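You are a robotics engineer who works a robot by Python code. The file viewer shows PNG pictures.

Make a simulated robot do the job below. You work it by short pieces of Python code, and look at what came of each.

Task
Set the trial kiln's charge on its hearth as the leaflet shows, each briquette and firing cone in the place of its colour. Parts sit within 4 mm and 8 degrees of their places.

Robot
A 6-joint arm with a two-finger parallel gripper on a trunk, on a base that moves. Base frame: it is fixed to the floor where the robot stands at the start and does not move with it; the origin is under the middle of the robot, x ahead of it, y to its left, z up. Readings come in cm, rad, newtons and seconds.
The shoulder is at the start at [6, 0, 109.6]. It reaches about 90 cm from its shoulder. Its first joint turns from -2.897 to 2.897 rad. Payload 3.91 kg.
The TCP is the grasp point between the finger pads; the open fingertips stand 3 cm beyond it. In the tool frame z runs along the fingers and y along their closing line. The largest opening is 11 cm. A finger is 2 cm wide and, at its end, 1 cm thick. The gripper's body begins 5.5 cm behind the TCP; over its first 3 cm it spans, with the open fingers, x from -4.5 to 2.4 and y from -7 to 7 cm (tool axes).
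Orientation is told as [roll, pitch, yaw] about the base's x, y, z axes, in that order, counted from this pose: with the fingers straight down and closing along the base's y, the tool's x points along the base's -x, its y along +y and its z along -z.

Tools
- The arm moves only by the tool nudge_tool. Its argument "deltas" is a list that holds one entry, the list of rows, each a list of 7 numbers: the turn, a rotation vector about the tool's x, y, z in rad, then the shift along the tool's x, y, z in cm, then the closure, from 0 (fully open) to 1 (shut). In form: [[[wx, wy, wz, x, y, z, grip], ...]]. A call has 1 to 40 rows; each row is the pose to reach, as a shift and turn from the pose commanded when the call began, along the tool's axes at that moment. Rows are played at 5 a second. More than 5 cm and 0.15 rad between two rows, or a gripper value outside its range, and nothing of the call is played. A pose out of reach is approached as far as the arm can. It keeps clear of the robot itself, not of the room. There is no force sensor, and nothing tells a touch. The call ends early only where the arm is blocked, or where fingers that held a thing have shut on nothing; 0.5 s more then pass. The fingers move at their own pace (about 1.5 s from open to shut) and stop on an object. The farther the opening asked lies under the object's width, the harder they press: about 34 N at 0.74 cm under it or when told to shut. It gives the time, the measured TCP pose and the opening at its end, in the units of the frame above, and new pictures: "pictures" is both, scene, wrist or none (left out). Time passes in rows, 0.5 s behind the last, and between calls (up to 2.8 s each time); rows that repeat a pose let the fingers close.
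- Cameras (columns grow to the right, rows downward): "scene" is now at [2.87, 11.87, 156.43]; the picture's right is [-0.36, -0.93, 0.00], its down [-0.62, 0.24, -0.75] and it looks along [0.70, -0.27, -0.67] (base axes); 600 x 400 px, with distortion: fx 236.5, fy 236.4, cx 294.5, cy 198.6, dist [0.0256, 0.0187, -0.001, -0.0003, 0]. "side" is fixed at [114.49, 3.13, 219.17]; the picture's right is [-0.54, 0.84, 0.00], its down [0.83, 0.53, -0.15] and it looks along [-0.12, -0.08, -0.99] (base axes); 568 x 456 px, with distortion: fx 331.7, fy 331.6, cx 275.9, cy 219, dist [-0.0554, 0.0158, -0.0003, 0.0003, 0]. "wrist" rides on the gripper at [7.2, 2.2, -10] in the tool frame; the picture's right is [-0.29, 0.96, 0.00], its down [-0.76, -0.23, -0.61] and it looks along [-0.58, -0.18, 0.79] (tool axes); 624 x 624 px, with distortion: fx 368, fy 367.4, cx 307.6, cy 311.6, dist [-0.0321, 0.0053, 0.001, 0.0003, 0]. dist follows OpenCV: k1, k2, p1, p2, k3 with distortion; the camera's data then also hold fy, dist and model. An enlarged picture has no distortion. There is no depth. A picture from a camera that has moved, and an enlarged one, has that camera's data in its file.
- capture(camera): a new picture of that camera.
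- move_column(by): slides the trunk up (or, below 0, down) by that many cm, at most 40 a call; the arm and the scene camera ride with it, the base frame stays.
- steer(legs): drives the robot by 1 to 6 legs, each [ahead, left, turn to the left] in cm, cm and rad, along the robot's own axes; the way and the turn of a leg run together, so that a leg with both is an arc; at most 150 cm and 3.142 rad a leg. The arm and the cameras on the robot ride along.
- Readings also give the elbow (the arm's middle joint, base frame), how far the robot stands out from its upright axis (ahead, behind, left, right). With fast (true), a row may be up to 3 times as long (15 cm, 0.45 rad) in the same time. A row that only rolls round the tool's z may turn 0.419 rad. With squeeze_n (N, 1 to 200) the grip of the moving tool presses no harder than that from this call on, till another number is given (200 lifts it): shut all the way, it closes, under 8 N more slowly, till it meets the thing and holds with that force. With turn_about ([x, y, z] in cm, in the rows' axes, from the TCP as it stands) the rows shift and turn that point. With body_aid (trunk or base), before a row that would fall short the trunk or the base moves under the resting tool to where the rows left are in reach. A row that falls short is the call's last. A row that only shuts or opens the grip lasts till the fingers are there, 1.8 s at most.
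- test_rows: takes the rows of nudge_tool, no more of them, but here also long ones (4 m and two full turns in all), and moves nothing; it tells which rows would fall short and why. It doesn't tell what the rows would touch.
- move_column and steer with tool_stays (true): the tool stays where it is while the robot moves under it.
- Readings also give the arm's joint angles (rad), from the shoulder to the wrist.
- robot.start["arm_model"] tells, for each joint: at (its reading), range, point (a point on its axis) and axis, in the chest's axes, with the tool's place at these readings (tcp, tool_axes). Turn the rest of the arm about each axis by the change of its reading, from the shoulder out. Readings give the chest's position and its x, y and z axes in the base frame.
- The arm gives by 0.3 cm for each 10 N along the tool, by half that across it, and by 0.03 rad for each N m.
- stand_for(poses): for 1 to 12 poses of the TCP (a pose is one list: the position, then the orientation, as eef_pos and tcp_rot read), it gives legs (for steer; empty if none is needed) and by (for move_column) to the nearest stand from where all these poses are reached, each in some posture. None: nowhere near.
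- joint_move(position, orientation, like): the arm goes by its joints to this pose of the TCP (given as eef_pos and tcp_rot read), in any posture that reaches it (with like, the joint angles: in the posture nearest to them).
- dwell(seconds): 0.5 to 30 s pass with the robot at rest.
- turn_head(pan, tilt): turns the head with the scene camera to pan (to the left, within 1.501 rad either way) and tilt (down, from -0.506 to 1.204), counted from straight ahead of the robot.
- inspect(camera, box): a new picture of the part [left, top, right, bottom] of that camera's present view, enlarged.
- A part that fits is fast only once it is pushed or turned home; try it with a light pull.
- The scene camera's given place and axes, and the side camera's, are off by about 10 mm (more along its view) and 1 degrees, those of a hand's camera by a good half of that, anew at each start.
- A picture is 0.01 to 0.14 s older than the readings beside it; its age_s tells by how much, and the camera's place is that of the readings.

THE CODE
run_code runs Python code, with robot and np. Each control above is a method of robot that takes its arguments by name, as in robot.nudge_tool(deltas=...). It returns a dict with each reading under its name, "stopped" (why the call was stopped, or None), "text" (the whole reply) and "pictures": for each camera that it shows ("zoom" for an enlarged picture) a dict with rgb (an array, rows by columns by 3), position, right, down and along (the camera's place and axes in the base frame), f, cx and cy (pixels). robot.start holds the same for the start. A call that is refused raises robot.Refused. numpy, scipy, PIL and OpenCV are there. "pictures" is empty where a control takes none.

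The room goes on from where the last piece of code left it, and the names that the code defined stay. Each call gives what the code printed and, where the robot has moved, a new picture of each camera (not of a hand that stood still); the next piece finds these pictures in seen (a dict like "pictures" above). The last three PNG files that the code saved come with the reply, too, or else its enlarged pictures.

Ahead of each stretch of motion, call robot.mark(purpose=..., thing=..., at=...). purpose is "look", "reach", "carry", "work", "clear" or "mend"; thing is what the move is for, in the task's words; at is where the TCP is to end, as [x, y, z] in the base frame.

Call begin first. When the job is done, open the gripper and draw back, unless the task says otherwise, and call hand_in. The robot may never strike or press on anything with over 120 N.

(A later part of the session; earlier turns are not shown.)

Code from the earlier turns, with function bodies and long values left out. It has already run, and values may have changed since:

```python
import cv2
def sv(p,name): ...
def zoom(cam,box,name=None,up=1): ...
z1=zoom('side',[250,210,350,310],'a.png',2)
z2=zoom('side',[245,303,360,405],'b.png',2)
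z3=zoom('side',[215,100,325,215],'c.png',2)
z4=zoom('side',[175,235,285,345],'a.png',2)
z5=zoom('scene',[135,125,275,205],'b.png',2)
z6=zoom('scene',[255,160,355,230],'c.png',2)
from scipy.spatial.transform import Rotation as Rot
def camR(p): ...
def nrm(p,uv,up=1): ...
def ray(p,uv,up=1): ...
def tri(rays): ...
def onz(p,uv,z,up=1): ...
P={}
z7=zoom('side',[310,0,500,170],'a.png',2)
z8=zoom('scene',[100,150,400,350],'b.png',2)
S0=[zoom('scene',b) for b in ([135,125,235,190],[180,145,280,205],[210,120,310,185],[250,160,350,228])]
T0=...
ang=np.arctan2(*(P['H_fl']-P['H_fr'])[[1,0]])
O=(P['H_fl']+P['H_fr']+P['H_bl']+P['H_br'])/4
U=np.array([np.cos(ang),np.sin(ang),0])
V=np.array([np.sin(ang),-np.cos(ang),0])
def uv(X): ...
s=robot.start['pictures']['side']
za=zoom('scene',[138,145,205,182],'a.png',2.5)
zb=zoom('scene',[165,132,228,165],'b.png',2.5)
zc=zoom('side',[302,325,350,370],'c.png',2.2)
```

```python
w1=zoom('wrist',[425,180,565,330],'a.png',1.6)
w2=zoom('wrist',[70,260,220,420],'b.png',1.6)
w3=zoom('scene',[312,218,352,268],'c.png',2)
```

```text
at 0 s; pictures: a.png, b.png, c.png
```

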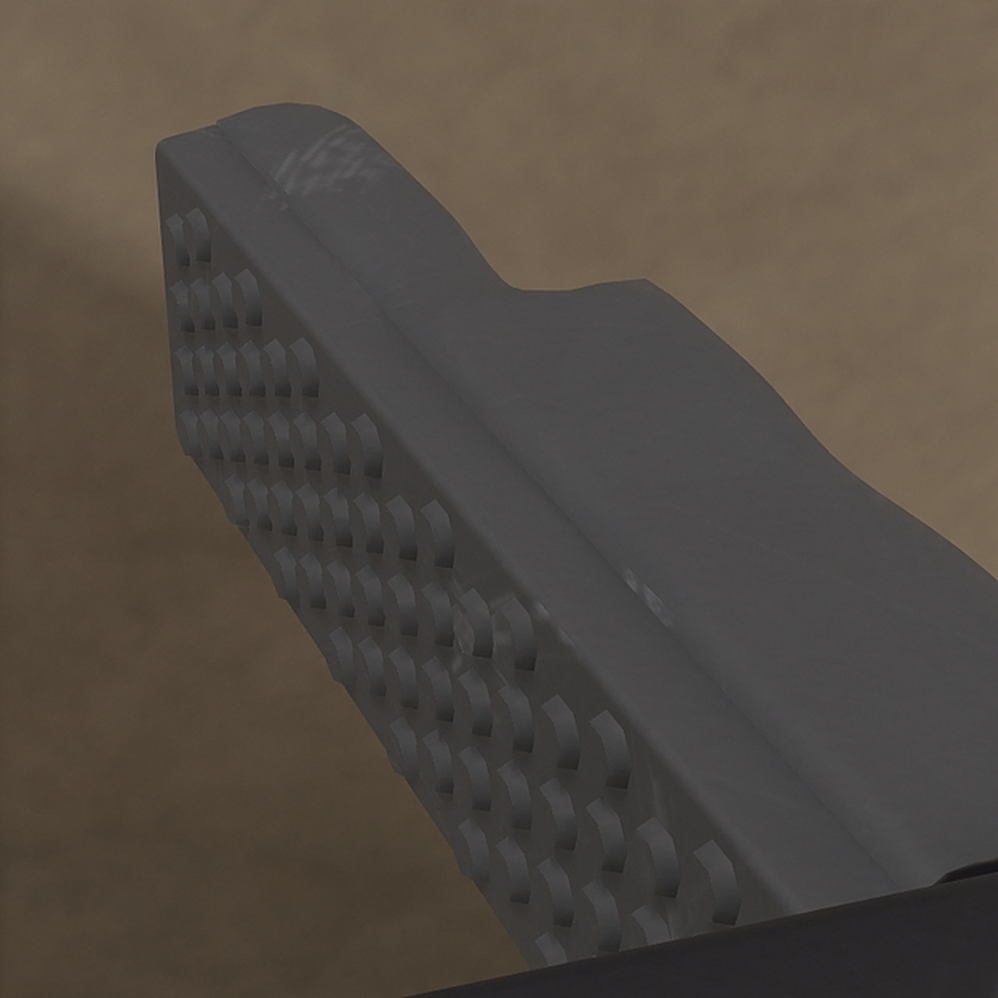

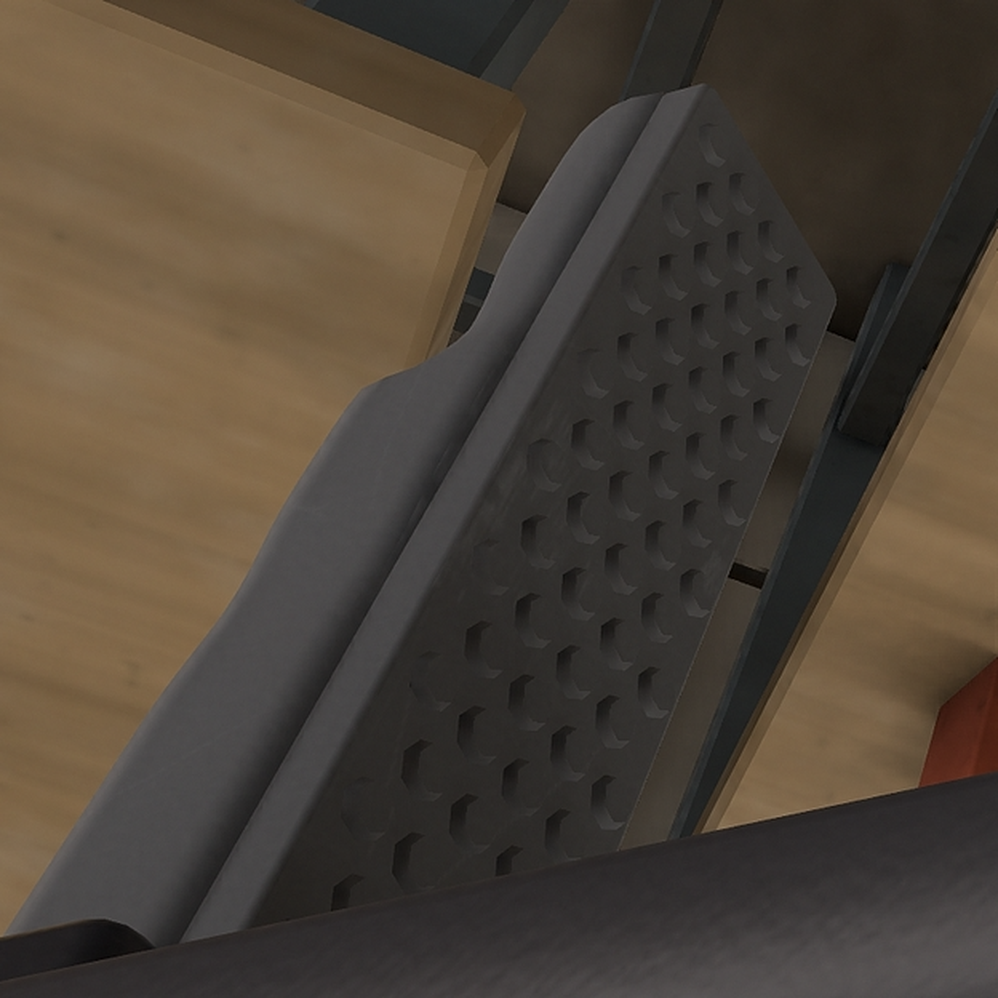

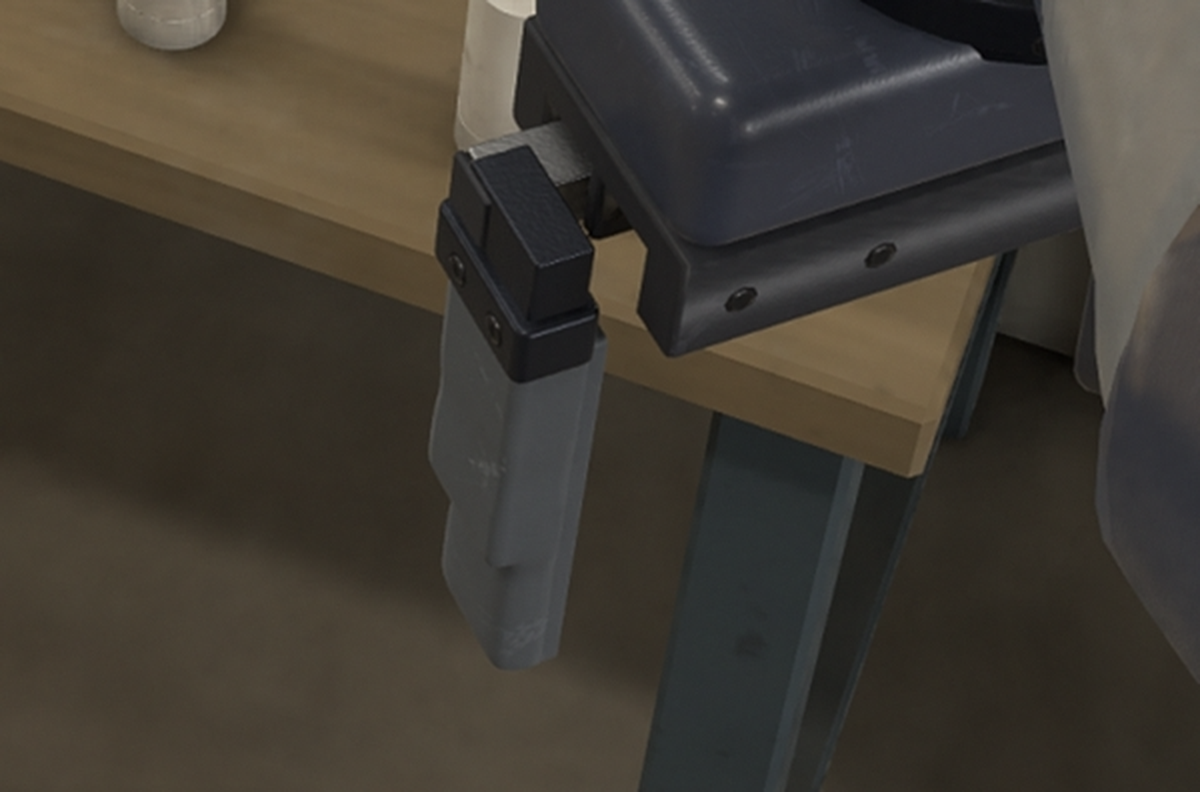

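```python
tgt=O+U*(-7)+V*(-32.5); th=ang-np.pi/2
Vm=np.array([[np.sin(th),-(1-np.cos(th))],[1-np.cos(th),np.sin(th)]])/th
leg=np.linalg.solve(Vm,tgt[:2]); print(tgt,leg,th)
Rz=lambda a: Rot.from_euler('z',a).as_matrix()
e=np.array([tgt[0],tgt[1],0])+Rz(th)@np.array([30.05,-12.53,112.9])
robot.mark(purpose='reach',thing='briquettes and hearth',at=[float(x) for x in e])
r=robot.steer(legs=[[float(leg[0]),float(leg[1]),float(th)]]); print(r['text'])
r=robot.turn_head(pan=0.0,tilt=1.0); print(r['text'])
```

```text
[78.782 27.108 85.053] [63.664 57.2  ] -0.8011367896781377
time_s: 4.5
eef_pos: [89.54, -2.01, 112.89]
tcp_rot: [0.001, 0.0, -0.795]
opening: 11.0
joint angles: [0.478, -0.035, 0.0, 1.897, 0.0, 1.279, -0.478]
elbow: [80.14, 27.89, 145.87]
trunk travel left (down, up): [-53.6, 5.4]
robot x, y, heading: [77.55, 28.27, -0.796]
stands out: [35.2, 29.6, 29.6, 29.6]
chest position: [77.29, 28.15, 109.74]
chest axes: [[0.7001, -0.7141, 0.0002], [0.7141, 0.7001, -0.0001], [0.0, 0.0002, 1.0]]
head pan, tilt: [-0.372, 0.728]
cut short: leg 1
time_s: 5.8
eef_pos: [89.56, -2.01, 112.88]
tcp_rot: [0.001, 0.0, -0.795]
opening: 11.0
joint angles: [0.478, -0.035, 0.0, 1.897, 0.0, 1.279, -0.478]
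elbow: [80.14, 27.89, 145.87]
trunk travel left (down, up): [-53.6, 5.4]
robot x, y, heading: [77.53, 28.27, -0.796]
stands out: [35.2, 29.6, 29.6, 29.6]
chest position: [77.3, 28.14, 109.74]
chest axes: [[0.7002, -0.714, 0.0], [0.714, 0.7002, -0.0003], [0.0002, 0.0002, 1.0]]
head pan, tilt: [0.0, 1.002]
at 6 s; pictures: scene, wrist, side
```

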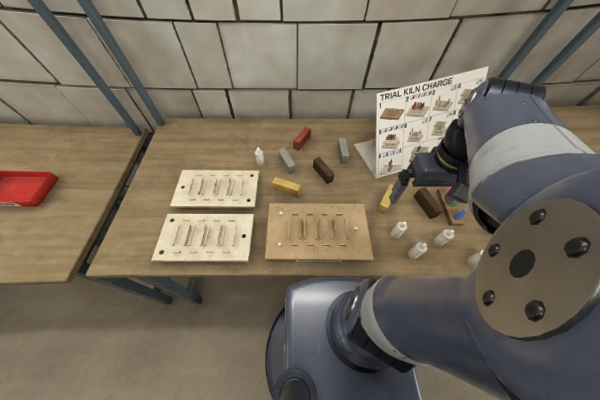

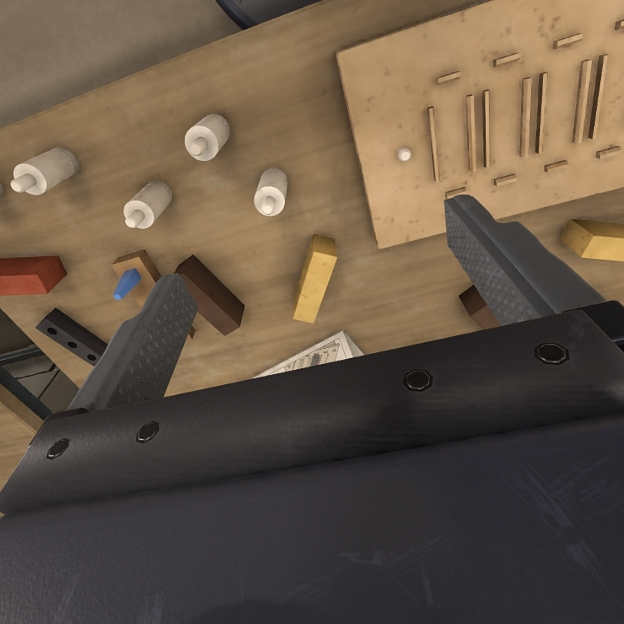

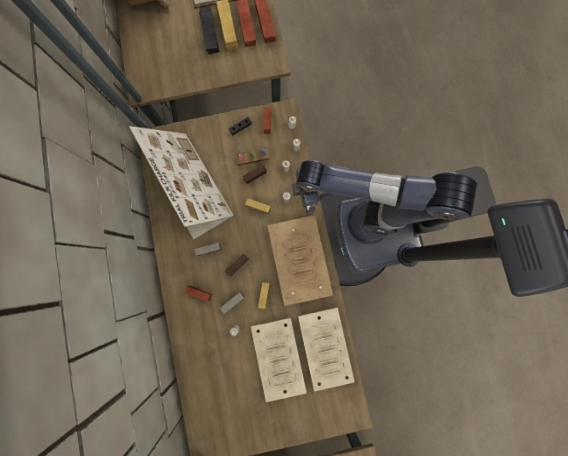

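```python
g1=zoom('side',[305,190,400,290],'a.png',2)
g2=zoom('scene',[260,240,380,320],'b.png',2)
t=zoom('side',[255,212,345,308])
a=cv2.cvtColor(T0[0]['rgb'],cv2.COLOR_RGB2GRAY).astype(np.float32); b=cv2.cvtColor(t['rgb'],cv2.COLOR_RGB2GRAY).astype(np.float32)
print('hearth shift px',cv2.phaseCorrelate(a[120:440,120:420],b[120:440,120:420],cv2.createHanningWindow((300,320),cv2.CV_32F)))
print(uv(r['chest position']))
g3=zoom('scene',[370,60,500,185],'c.png',2.5)
```

```text
hearth shift px ((0.02478306880354353, -0.020056281468697534), 0.9332871308724086)
[ -7.346 -34.272]
at 6 s; pictures: a.png, b.png, c.png
```

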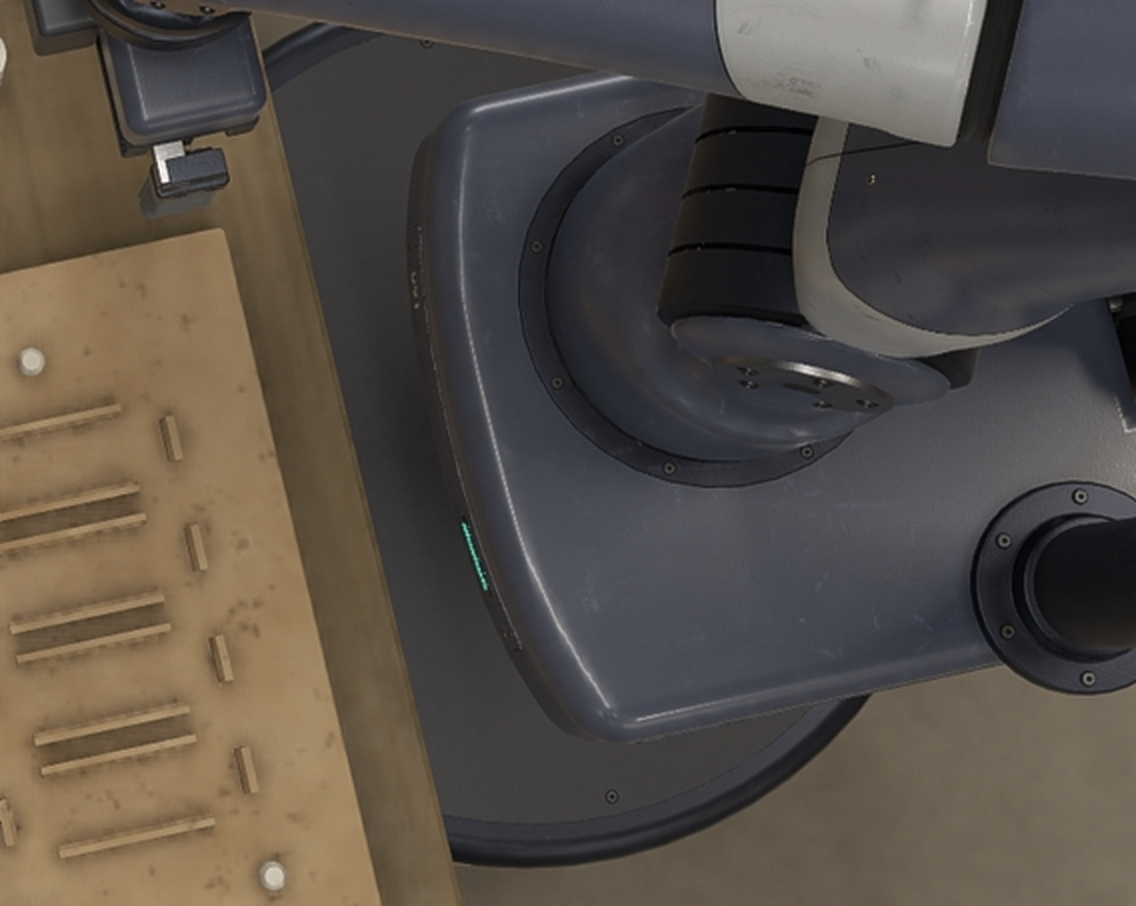

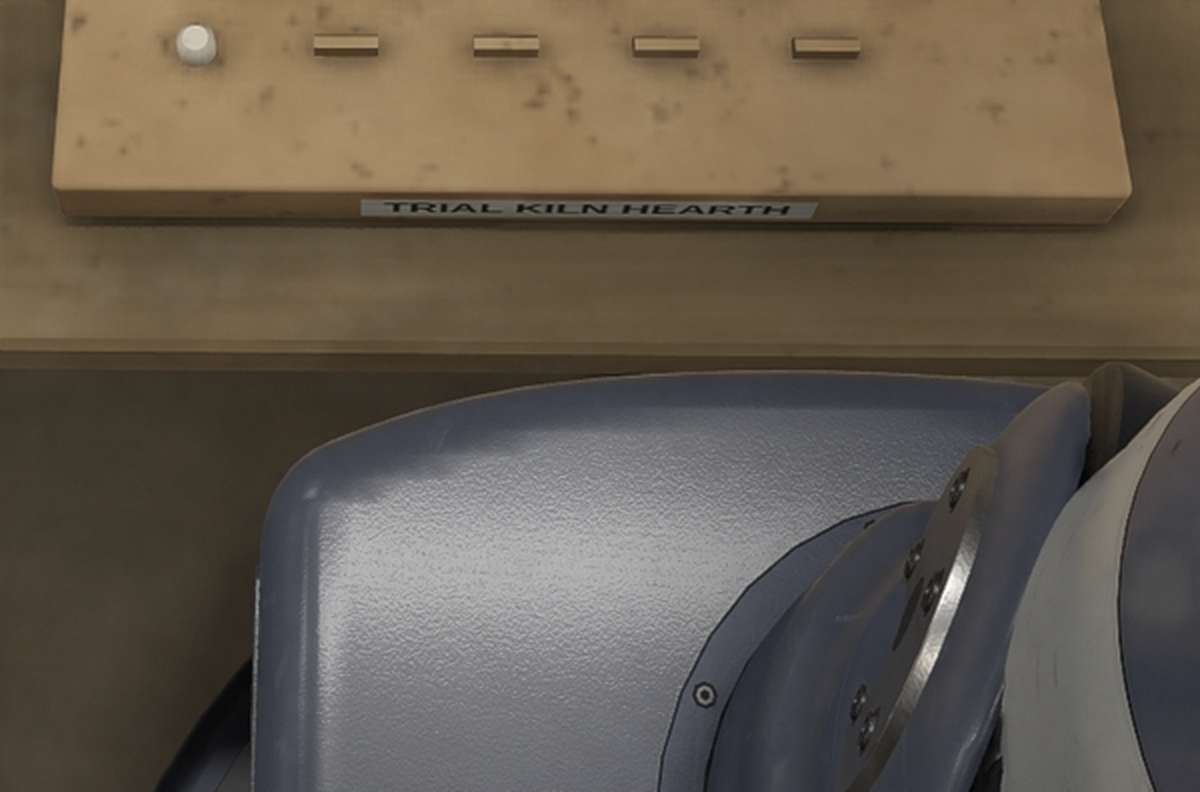

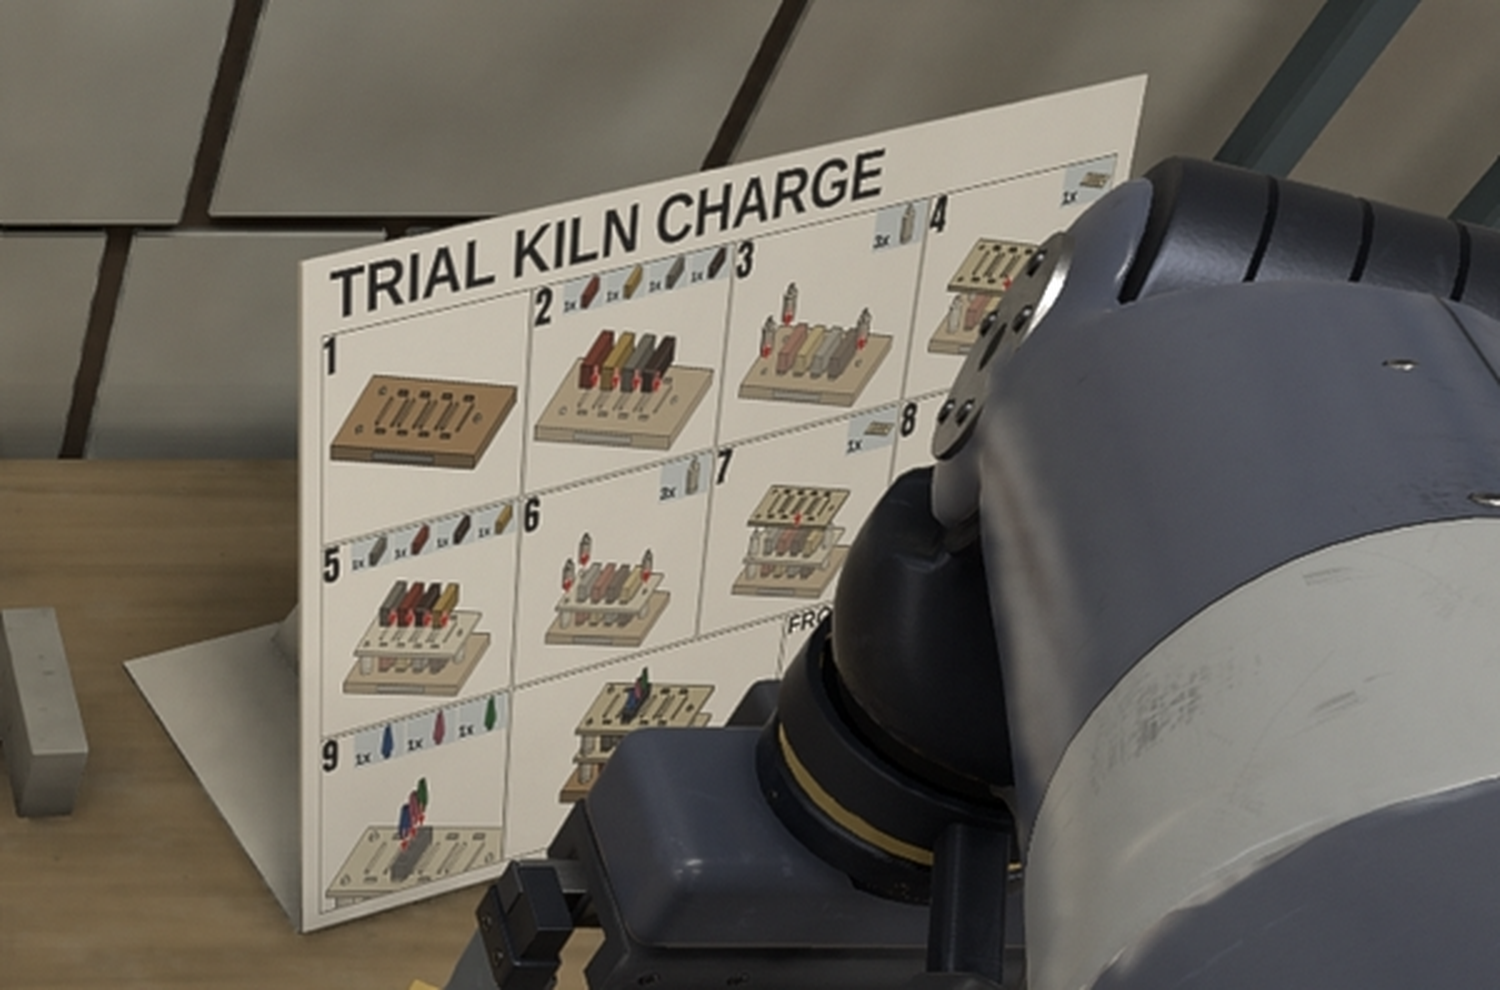

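```python
last=r
s1=zoom('scene',[258,192,382,270],'a.png',2)
w4=zoom('wrist',[325,0,623,290],'b.png',2)
w5=zoom('wrist',[0,90,345,390],'c.png',2)
print({k:v for k,v in w4.items() if k!='rgb'})
print({k:v for k,v in s1.items() if k!='rgb'})
```

```text
{'position': array([ 86.04,   4.56, 122.83]), 'right': array([ 0.886,  0.463, -0.001]), 'down': array([ 0.369, -0.704,  0.608]), 'along': array([ 0.281, -0.539, -0.794]), 'f': 739.6, 'cx': -35.1, 'cy': 660.5, 'age_s': 0.046}
{'position': array([ 89.54,  37.6 , 154.05]), 'right': array([-0.714, -0.7  ,  0.   ]), 'down': array([-0.59 ,  0.601, -0.539]), 'along': array([ 0.377, -0.385, -0.842]), 'f': 1148.1, 'cx': 176.8, 'cy': 40.9, 'age_s': 0.041}
at 6 s; pictures: a.png, b.png, c.png
```

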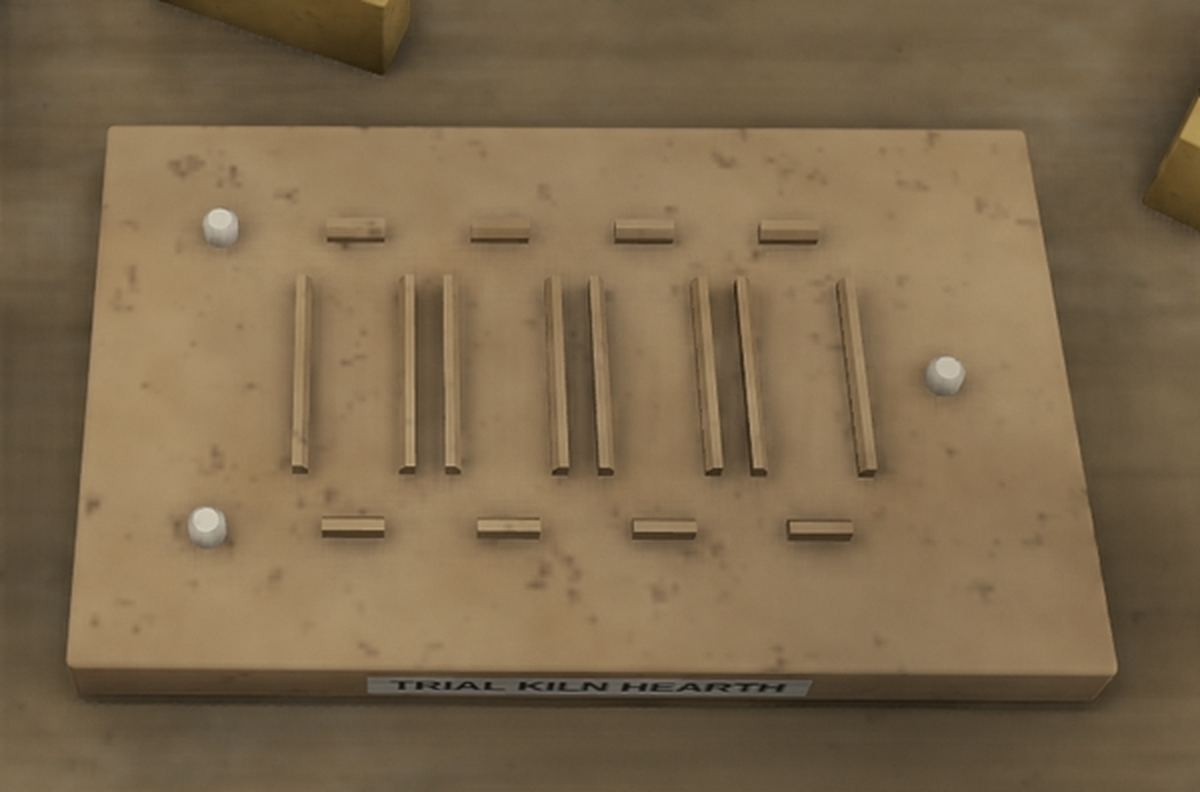

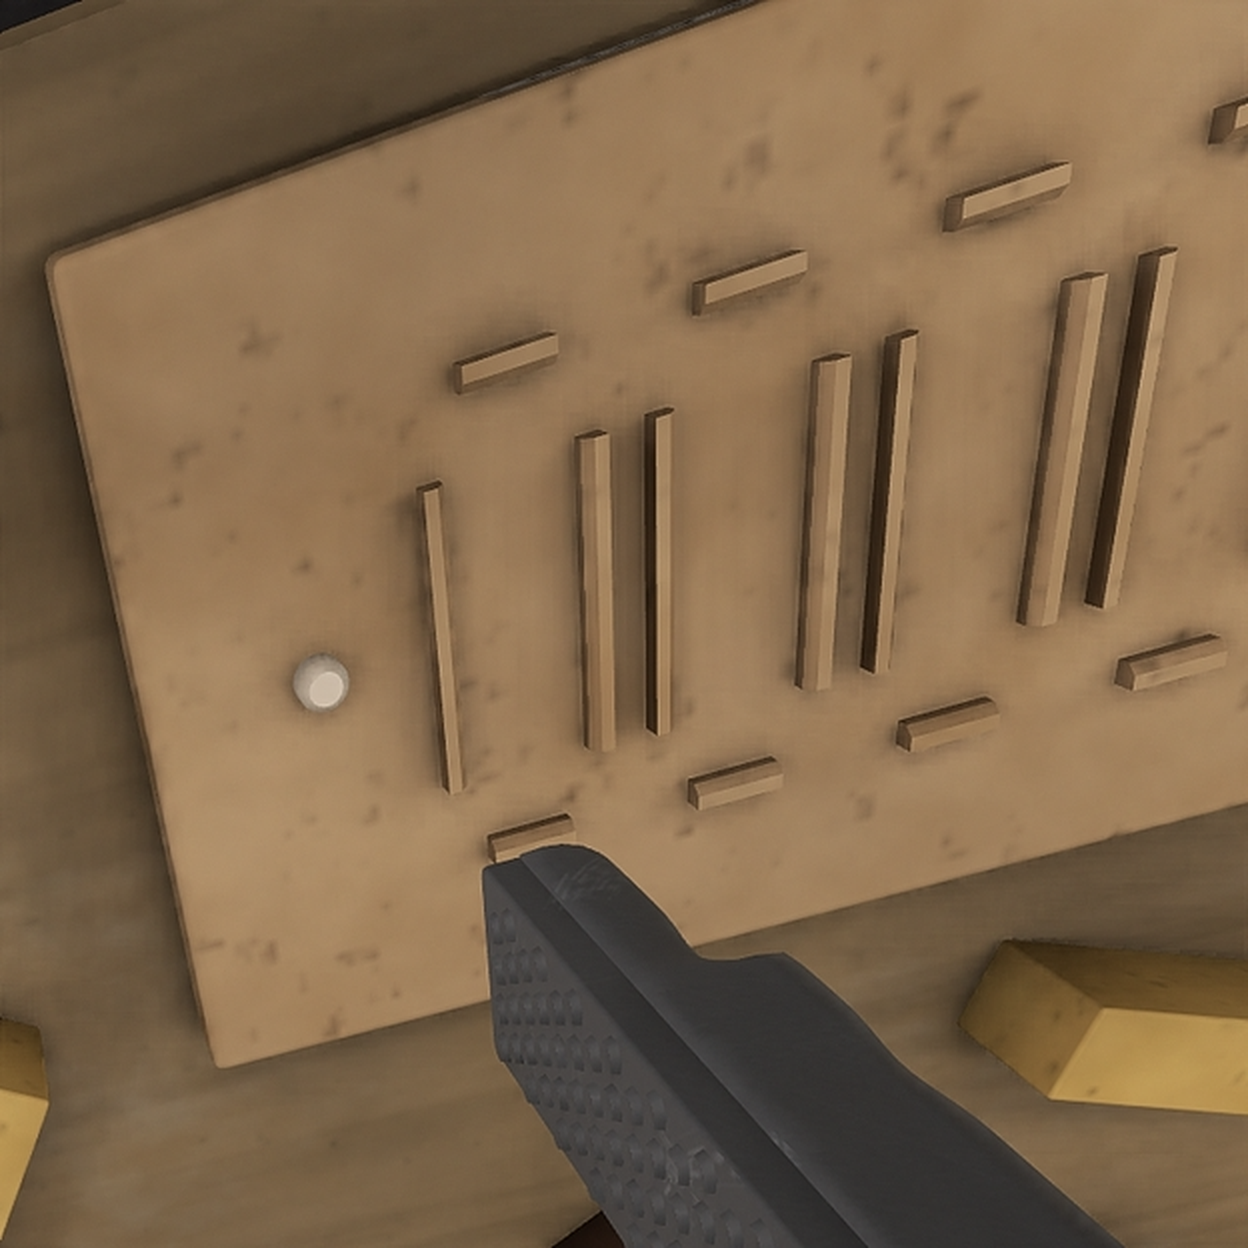

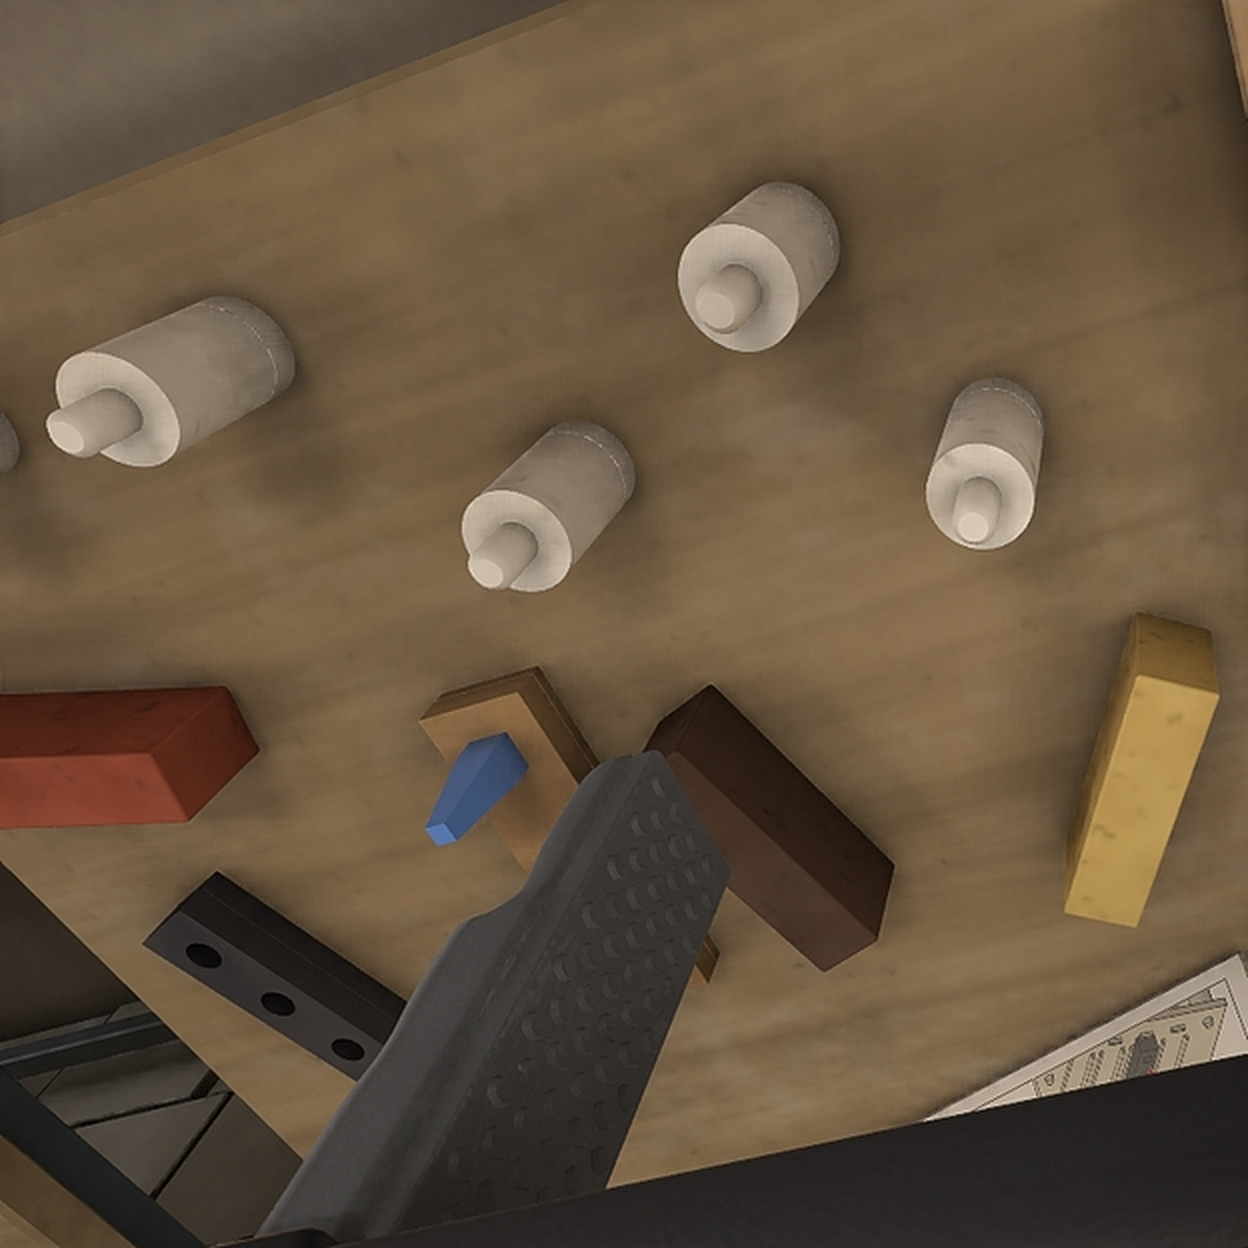

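```python
s2=zoom('scene',[245,120,365,200],'a.png',2)
s3=zoom('scene',[135,163,285,266],'b.png',2)
s4=zoom('scene',[370,175,490,265],'c.png',2)
```

```text
at 6 s; pictures: a.png, b.png, c.png
```

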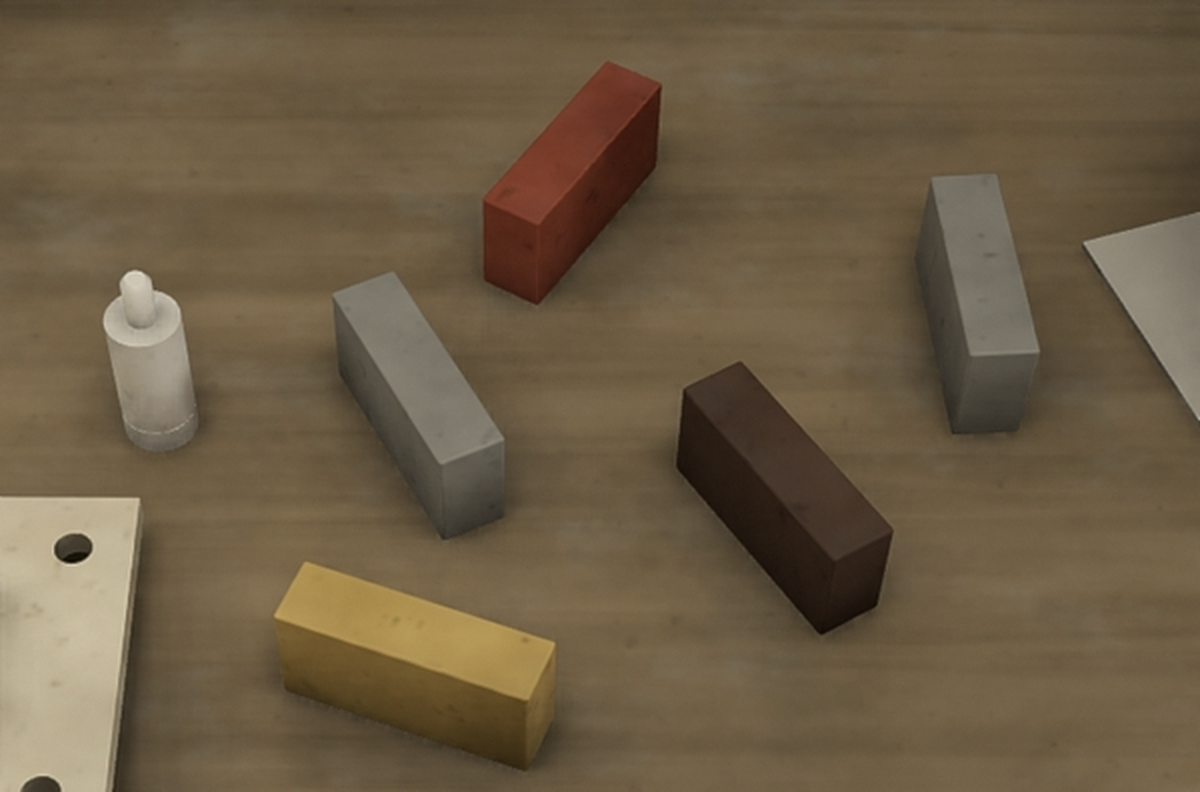

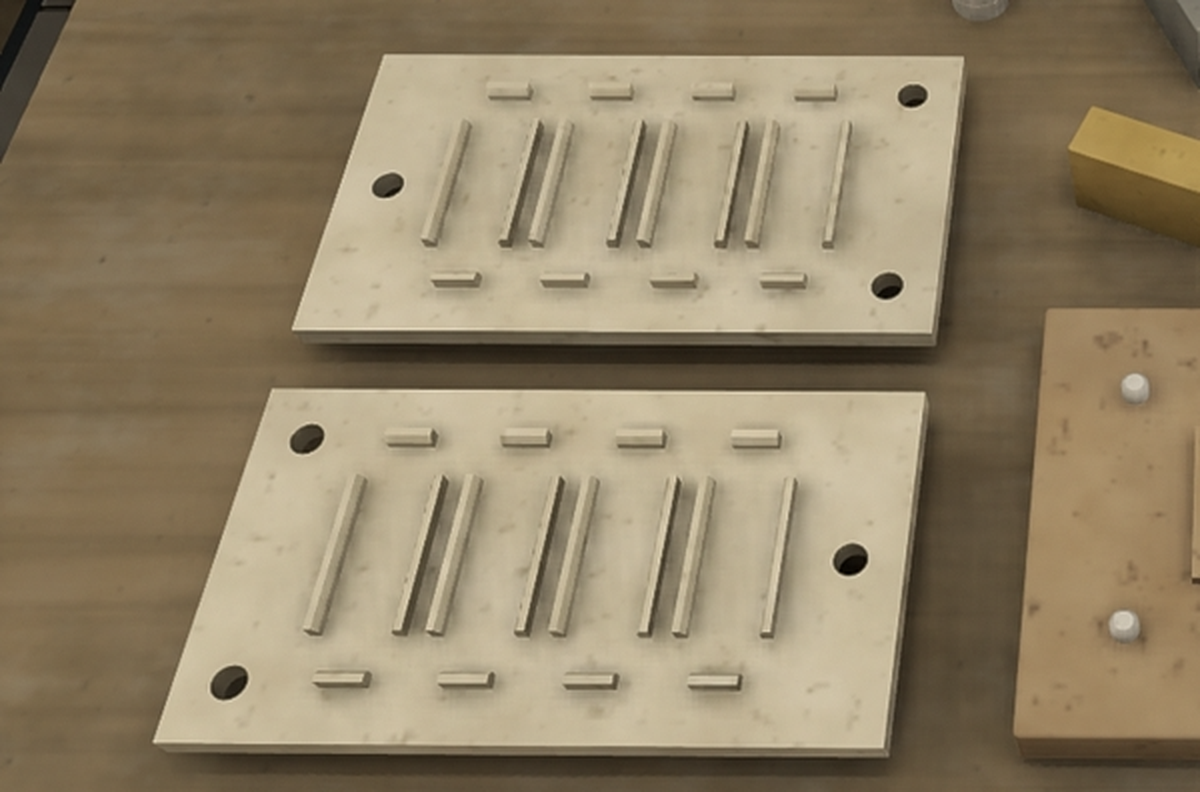

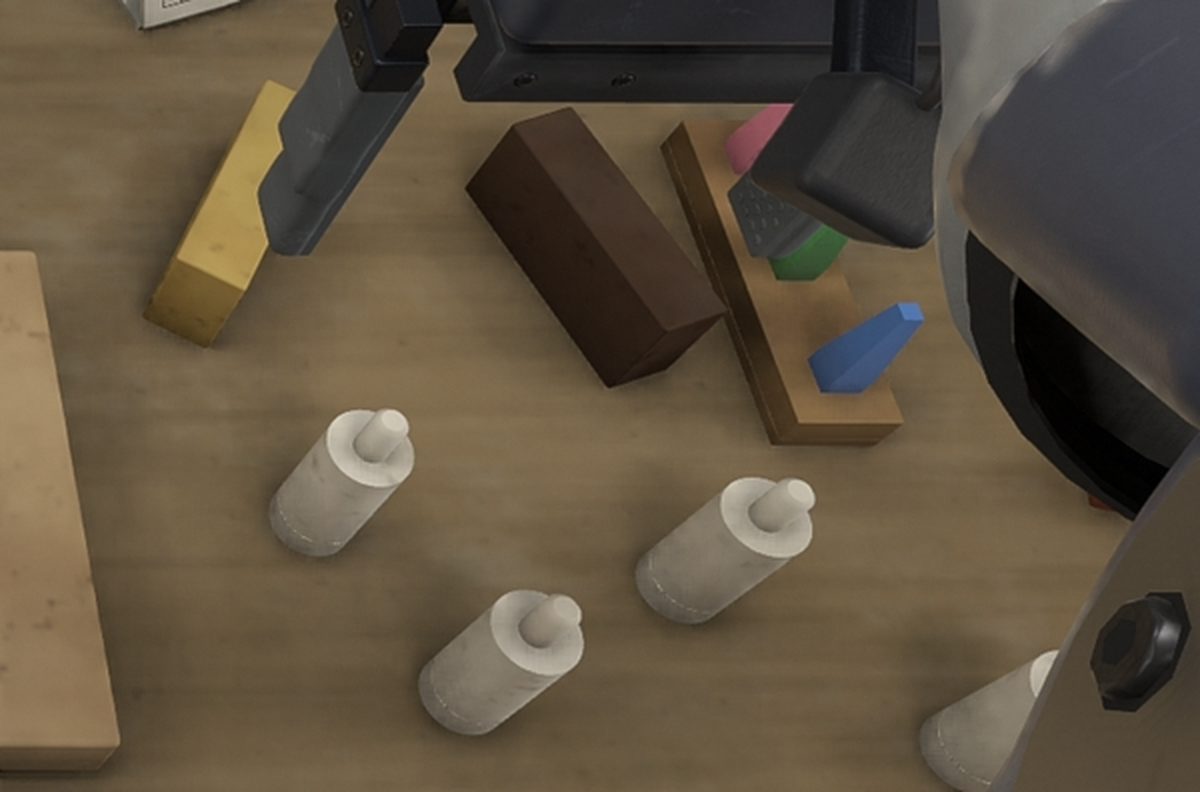

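```python
class TD(dict):
    log=None
    def __getitem__(s,k):
        if s.log is not None: s.log.add(k)
        return dict.__getitem__(s,k)
Q=TD(); PRI={}; G=[]
def par(n,v,sig):
    v=np.atleast_1d(np.array(v,float)); Q[n]=v.copy(); PRI[n]=(v.copy(),np.ones(len(v))*np.array(sig,float))
rod=lambda w: cv2.Rodrigues(np.array(w,float))[0]
def campose(p):
    if '_R' not in p: p['_R']=camR(p)
    R=p['_R']; t=np.array(p['position'],float)
    for k in p['offs']:
        o=Q[k]
        if k.startswith('v_'):   # reading noise of one stop, about the TCP
            D=rod(o[3:]); t=p['tcp']+D@(t-p['tcp'])+o[:3]; R=D@R
        else:
            t=t+R@o[:3]; R=R@rod(o[3:])
    return R,t
def proj(p,X):
    R,t=campose(p); Y=(np.atleast_2d(X)-t)@R; n=Y[:,:2]/Y[:,2:]
    if p.get('dist') is not None:
        k1,k2,p1,p2,k3=p['dist']; x,y=n.T; r2=x*x+y*y; s=1+k1*r2+k2*r2**2+k3*r2**3
        n=np.c_[x*s+2*p1*x*y+p2*(r2+2*x*x),y*s+p1*(r2+2*y*y)+2*p2*x*y]
    return n*[p['f'],p.get('fy',p['f'])]+[p['cx'],p['cy']]
def ray(p,uv_,up=1):
    R,t=campose(p); n=nrm(p,uv_,up); d=R@np.array([n[0],n[1],1]); return t,d/np.linalg.norm(d)
def addres(f,tag):
    Q.log=set(); f(); d=sorted(Q.log); Q.log=None; g=dict(f=f,deps=d,tag=tag); G.append(g); return g
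def addpts(p,fn,px,up=2,sig=0.6,tag=''):
    px=(np.atleast_2d(np.array(px,float))+0.5)/up-0.5
    return addres(lambda:((proj(p,fn())-px)/sig).ravel(),tag)
COV={}
def solve(free=None,groups=None,it=6,c=2.0):
    gs=G if groups is None else groups
    names=[k for k in Q if (free is None or k in free) and any(k in g['deps'] for g in gs)]
    ix={};n=0
    for k in names: ix[k]=np.arange(n,n+len(Q[k])); n+=len(Q[k])
    for _ in range(it):
        H=np.zeros((n,n));b=np.zeros(n)
        for k in names:
            m,s=PRI[k]; H[ix[k],ix[k]]+=1/s**2; b[ix[k]]+=(Q[k]-m)/s**2
        for g in gs:
            d=[k for k in g['deps'] if k in ix]
            if not d: continue
            r0=g['f'](); J=[]
            for k in d:
                for i in range(len(Q[k])):
                    Q[k][i]+=1e-6; J.append((g['f']()-r0)/1e-6); Q[k][i]-=1e-6
            J=np.array(J).T; w=g.get('w',1)/(1+(r0/c)**2); I=np.concatenate([ix[k] for k in d])
            H[np.ix_(I,I)]+=J.T@(J*w[:,None]); b[I]+=J.T@(w*r0)
        dx=-np.linalg.solve(H,b)
        for k in names: Q[k]=Q[k]+dx[ix[k]]
        if np.abs(dx).max()<2e-4: break
    sd=np.sqrt(np.diag(np.linalg.inv(H)))
    for k in names: COV[k]=sd[ix[k]]
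def show(*ks):
    for k in ks: print(k,np.round(Q[k],4).tolist(),'+-',np.round(COV.get(k,0),4).tolist())
par('side',[0]*6,[1,1,2,.02,.02,.02]); par('scene',[0]*6,[1,1,2,.02,.02,.02]); par('wrist',[0]*6,[.6,.6,1,.012,.012,.012]); par('scene0',[0]*6,[.5,.5,.5,.006,.006,.006])
for p in [z1,z2,z3,z4,zc]+T0: p['offs']=['side']
for p in [z5,z6,za,zb]+S0: p['offs']=['scene','scene0']
for p in [s1,s2,s3,s4]: p['offs']=['scene']
par('v_0',[0]*6,[.03]*3+[.001]*3)
for p in [w4,w5]: p['offs']=['v_0','wrist']; p['tcp']=np.array(last['eef_pos'])
par('zt',82.5,3); par('bd',[8.6,2.4,4.3],1); par('pd',[1.45,6,8.2,.33,.55],[.3,1,1,.1,.1]); par('hd',[32.5,19.7,2.4,1.0],[1,1,.5,.3]); par('ab',[12.1,5.5],.5)
par('sd',[28,14.4,1.1,2.5],[1,1,.3,1])
def loc(k,L,z): 
    x,y,a=Q[k]; return np.atleast_2d(L)@Rz(a).T+[x,y,z]
CS=np.array([[.5,.5],[.5,-.5],[-.5,-.5],[-.5,.5]])
def bcorner(k,i,top): return loc(k,np.r_[CS[i],top]*Q['bd'],Q['zt'][0])
BO={'gray1':[(z4,[(281,116),(477,62),(492,116),(295,171)],[]),(s2,[(932,178),(996,175),(1039,351),(970,354)],[(952,433),(1018,430)])],
'brown2':[(z4,[(531,295),(678,153),(718,194),(571,335)],[]),(s2,[(684,390),(741,362),(892,529),(833,560)],[(821,634),(877,604),(677,467)])],
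'red2':[(z4,[(220,419),(410,490),(390,543),(199,471)],[]),(s2,[(608,62),(661,85),(539,225),(484,201)],[(537,303),(485,279),(657,165)])],
'gray2':[(z4,[(487,600),(649,467),(684,511),(523,646)],[]),(s2,[(333,294),(392,272),(504,440),(442,464)],[(445,538),(503,515)])],
'yel2':[(z4,[(890,393),(856,603),(800,594),(835,385)],[]),(s2,[(305,562),(555,643),(528,701),(275,616)],[(526,769),(286,688)]),(w4,[(1102,1007),(1051,1099)],[(1004,940),(958,1025)])],
'red1':[(z3,[(576,62),(570,235),(518,235),(525,62)],[]),(w5,[(151,754),(188,821)],[(226,686),(259,750)])],
'brown1':[(z3,[(355,601),(515,508),(540,552),(381,646)],[]),(w5,[(877,940),(824,972)],[(711,685),(893,864)]),(s4,[(513,124),(569,108),(725,313),(667,332)],[(467,188),(610,387)])],
'yel1':[(z3,[(393,775),(571,837),(553,887),(374,824)],[]),(w5,[(1139,674),(1219,693),(1137,926),(1065,913)],[(1139,613),(1211,630)]),(s4,[(268,81),(176,257),(244,290)],[(144,316),(208,347)])]}
par('H',[O[0],O[1],ang],[5,5,.3]); par('S1',[130.4,35.3,ang],[5,5,.3]); par('S2',[143.6,21.9,ang+np.pi],[5,5,.3])
def pin3(): a,b=Q['ab']; return np.array([[-a,0,0],[a,b,0],[a,-b,0]])   # R, FL, BL (local y points to the robot)
hp=lambda I:(lambda:loc('H',pin3()[I],Q['zt'][0]+Q['hd'][2]+Q['hd'][3]))
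addpts(z1,hp([0,1,2]),[(506,180),(748,696),(504,750)],tag='m pins z1');addpts(z5,hp([0,1,2]),[(960,524),(561,471),(681,378)],tag='m pins z5')
addpts(s1,hp([0,1,2]),[(948,368),(205,519),(220,218)],tag='m pins s1');addpts(w4,hp([0]),[(325,689)],tag='m pins w4')
sh=lambda k:(lambda:loc(k,pin3(),Q['zt'][0]+Q['sd'][3]))
sc=lambda k:(lambda:loc(k,np.c_[CS*Q['sd'][:2],np.zeros(4)],Q['zt'][0]+Q['sd'][3]))
for p,a,b in [(z2,[(708,130),(954,660),(712,714)],[(414,781),(180,246),(418,194)]),(z5,[(451,412),(98,367),(233,286)],[(381,198),(702,233),(597,308)]),(s3,[(850,559),(229,683),(306,439)],[(387,185),(912,95),(887,286)])]:
    addpts(p,sh('S1'),a,tag='m S1h');addpts(p,sh('S2'),b,tag='m S2h')
addpts(z2,sc('S1'),[(1021,701),(670,780),(527,116),(868,43)],tag='m S1c');addpts(s3,sc('S1'),[(153,742),(272,389),(924,393),(886,748)],tag='m S1c')
addpts(z2,sc('S2'),[(118,207),(462,133),(602,796),(248,876)],tag='m S2c');addpts(s3,sc('S2'),[(963,57),(933,333),(292,329),(384,55)],tag='m S2c')
PO={'p1':[(z3,(747,140))],'p2':[(z3,(779,320)),(z6,(605,506)),(w5,(64,435))],'p3':[(z3,(695,492)),(z6,(475,347)),(w5,(486,571)),(s4,(797,493))],'p4':[(z3,(815,645)),(z6,(218,348)),(w5,(716,310)),(s4,(565,609))],'p5':[(z3,(701,747)),(z6,(214,227)),(w5,(973,526)),(s4,(393,422))],'p6':[(z4,(597,798)),(z5,(791,117)),(s2,(134,277))]}
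for k,o in PO.items():
    par(k,P[k][:2],5)
    for p,px in o: addpts(p,(lambda k=k:np.r_[Q[k],Q['zt'][0]+Q['pd'][2]]),px,tag='m '+k)
solve(c=1e3); solve()
for k,o in BO.items():
    X=np.array([onz(o[0][0],px,Q['zt'][0]+4.3,2) for px in o[0][1]]); d=X[1]-X[0]+X[2]-X[3]
    if d@V<0: d=-d
    par(k,[*X.mean(0)[:2],np.arctan2(d[1],d[0])],[5,5,.5])
    for p,tp,bt in o:
        for top,L in ((1,tp),(0,bt)):
            for px in L:
                i=np.argmin([np.linalg.norm(proj(p,bcorner(k,i,top))[0]*2-px) for i in range(4)])
                addpts(p,(lambda k=k,i=i,top=top:bcorner(k,i,top)),px,tag='m '+k)
solve(c=1e3); solve()
show(*Q.keys())
print([(g['tag'],np.abs(g['f']()).max().round(1)) for g in G if np.abs(g['f']()).max()>1.5])
```

```text
side [0.1223, -0.0074, 1.164, -0.0065, -0.004, 0.0041] +- [0.5585, 0.4614, 0.9805, 0.0018, 0.0033, 0.0057]
scene [0.3661, -0.2114, -0.8036, -0.003, -0.0112, -0.0053] +- [0.5102, 0.4689, 0.7695, 0.0014, 0.0033, 0.0048]
wrist [0.0301, 0.0396, -0.0974, 0.0047, 0.0031, -0.0023] +- [0.4196, 0.4575, 0.6582, 0.0027, 0.0037, 0.0047]
scene0 [-0.2036, 0.1988, 0.1403, 0.0021, 0.0007, 0.0008] +- [0.4216, 0.3351, 0.3867, 0.002, 0.002, 0.0014]
v_0 [0.0001, 0.0, 0.0001, 0.0, 0.0, 0.0] +- [0.03, 0.03, 0.03, 0.001, 0.001, 0.001]
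zt [81.8554] +- [0.6484]
bd [9.8265, 2.6715, 4.5431] +- [0.0665, 0.0208, 0.0359]
pd [1.45, 6.0, 8.0998, 0.33, 0.55] +- [0.3, 1.0, 0.0839, 0.1, 0.1]
hd [32.5, 19.7, 2.639, 1.086] +- [1.0, 1.0, 0.2625, 0.2579]
ab [12.1581, 5.4745] +- [0.0815, 0.0389]
sd [28.8515, 15.8575, 1.1, 2.8203] +- [0.1963, 0.1095, 0.3, 0.0715]
H [107.4165, 9.2901, 0.7758] +- [0.4453, 0.4791, 0.0058]
S1 [131.2237, 36.2466, 0.7766] +- [0.5503, 0.5892, 0.0057]
S2 [144.4982, 22.758, 3.9183] +- [0.5665, 0.5738, 0.0058]
p1 [60.0739, -23.8884] +- [0.5198, 0.4952]
p2 [67.466, -17.236] +- [0.4836, 0.4733]
p3 [77.6679, -15.9717] +- [0.4569, 0.4577]
p4 [81.1743, -6.6219] +- [0.4456, 0.4571]
p5 [88.7733, -8.665] +- [0.4357, 0.4502]
p6 [144.1766, 2.4847] +- [0.536, 0.5342]
gray1 [123.6888, -23.9632, -0.7303] +- [0.4721, 0.4865, 0.0067]
brown2 [122.5844, -10.7226, -0.2318] +- [0.4612, 0.4757, 0.0066]
red2 [140.2091, -17.4569, -1.3534] +- [0.518, 0.5208, 0.0066]
gray2 [135.893, -4.1519, -0.3154] +- [0.5011, 0.5069, 0.0067]
yel2 [126.7871, 4.706, 0.403] +- [0.4778, 0.4952, 0.0065]
red1 [64.7204, -33.4536, 0.5306] +- [0.5161, 0.4958, 0.0079]
brown1 [87.3712, -25.0614, -0.4635] +- [0.4516, 0.4571, 0.0066]
yel1 [98.0804, -16.6099, -1.3471] +- [0.435, 0.4496, 0.0063]
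[('m S1c', np.float64(2.7)), ('m S2c', np.float64(1.5)), ('m p3', np.float64(2.4)), ('m p6', np.float64(2.0)), ('m p6', np.float64(1.6)), ('m yel2', np.float64(1.7)), ('m brown1', np.float64(1.7)), ('m brown1', np.float64(1.6)), ('m brown1', np.float64(1.6)), ('m yel1', np.float64(1.8))]
at 6 s; pictures: none, as the robot has not moved
```

```python
from scipy.ndimage import map_coordinates, gaussian_filter
R0=np.diag([-1.,1,-1])
def toolR(r): return Rot.from_euler('xyz',r['tcp_rot']).as_matrix()@R0
# nominal mount
_Rt=toolR(last); print('mount',_Rt.T@(w4['position']-np.array(last['eef_pos'])),'\n',np.round(_Rt.T@camR(w4),4).T.tolist())
_Rt=toolR(robot.start); print('mount',_Rt.T@(w1['position']-np.array(robot.start['eef_pos'])),'\n',np.round(_Rt.T@camR(w1),4).T.tolist())
print(w4['right'].tolist(),last['eef_pos'],last['tcp_rot'])
f1=zoom('wrist',[425,180,565,330],'a.png',2)
f2=zoom('wrist',[70,260,220,420],'b.png',2)
f3=zoom('wrist',[0,0,623,623],'c.png',2)
```

```text
mount [ 7.155  2.098 -9.948] 
 [[-0.2899, 0.9571, 0.0023], [-0.7604, -0.2289, -0.6077], [-0.5811, -0.1779, 0.7941]]
mount [ 7.14   2.22  -9.944] 
 [[-0.2902, 0.957, 0.0007], [-0.7589, -0.2296, -0.6094], [-0.583, -0.1774, 0.7929]]
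[0.8862, 0.4633, -0.0013] [89.56, -2.01, 112.88] [0.001, 0.0, -0.795]
at 6 s; pictures: a.png, b.png, c.png
```

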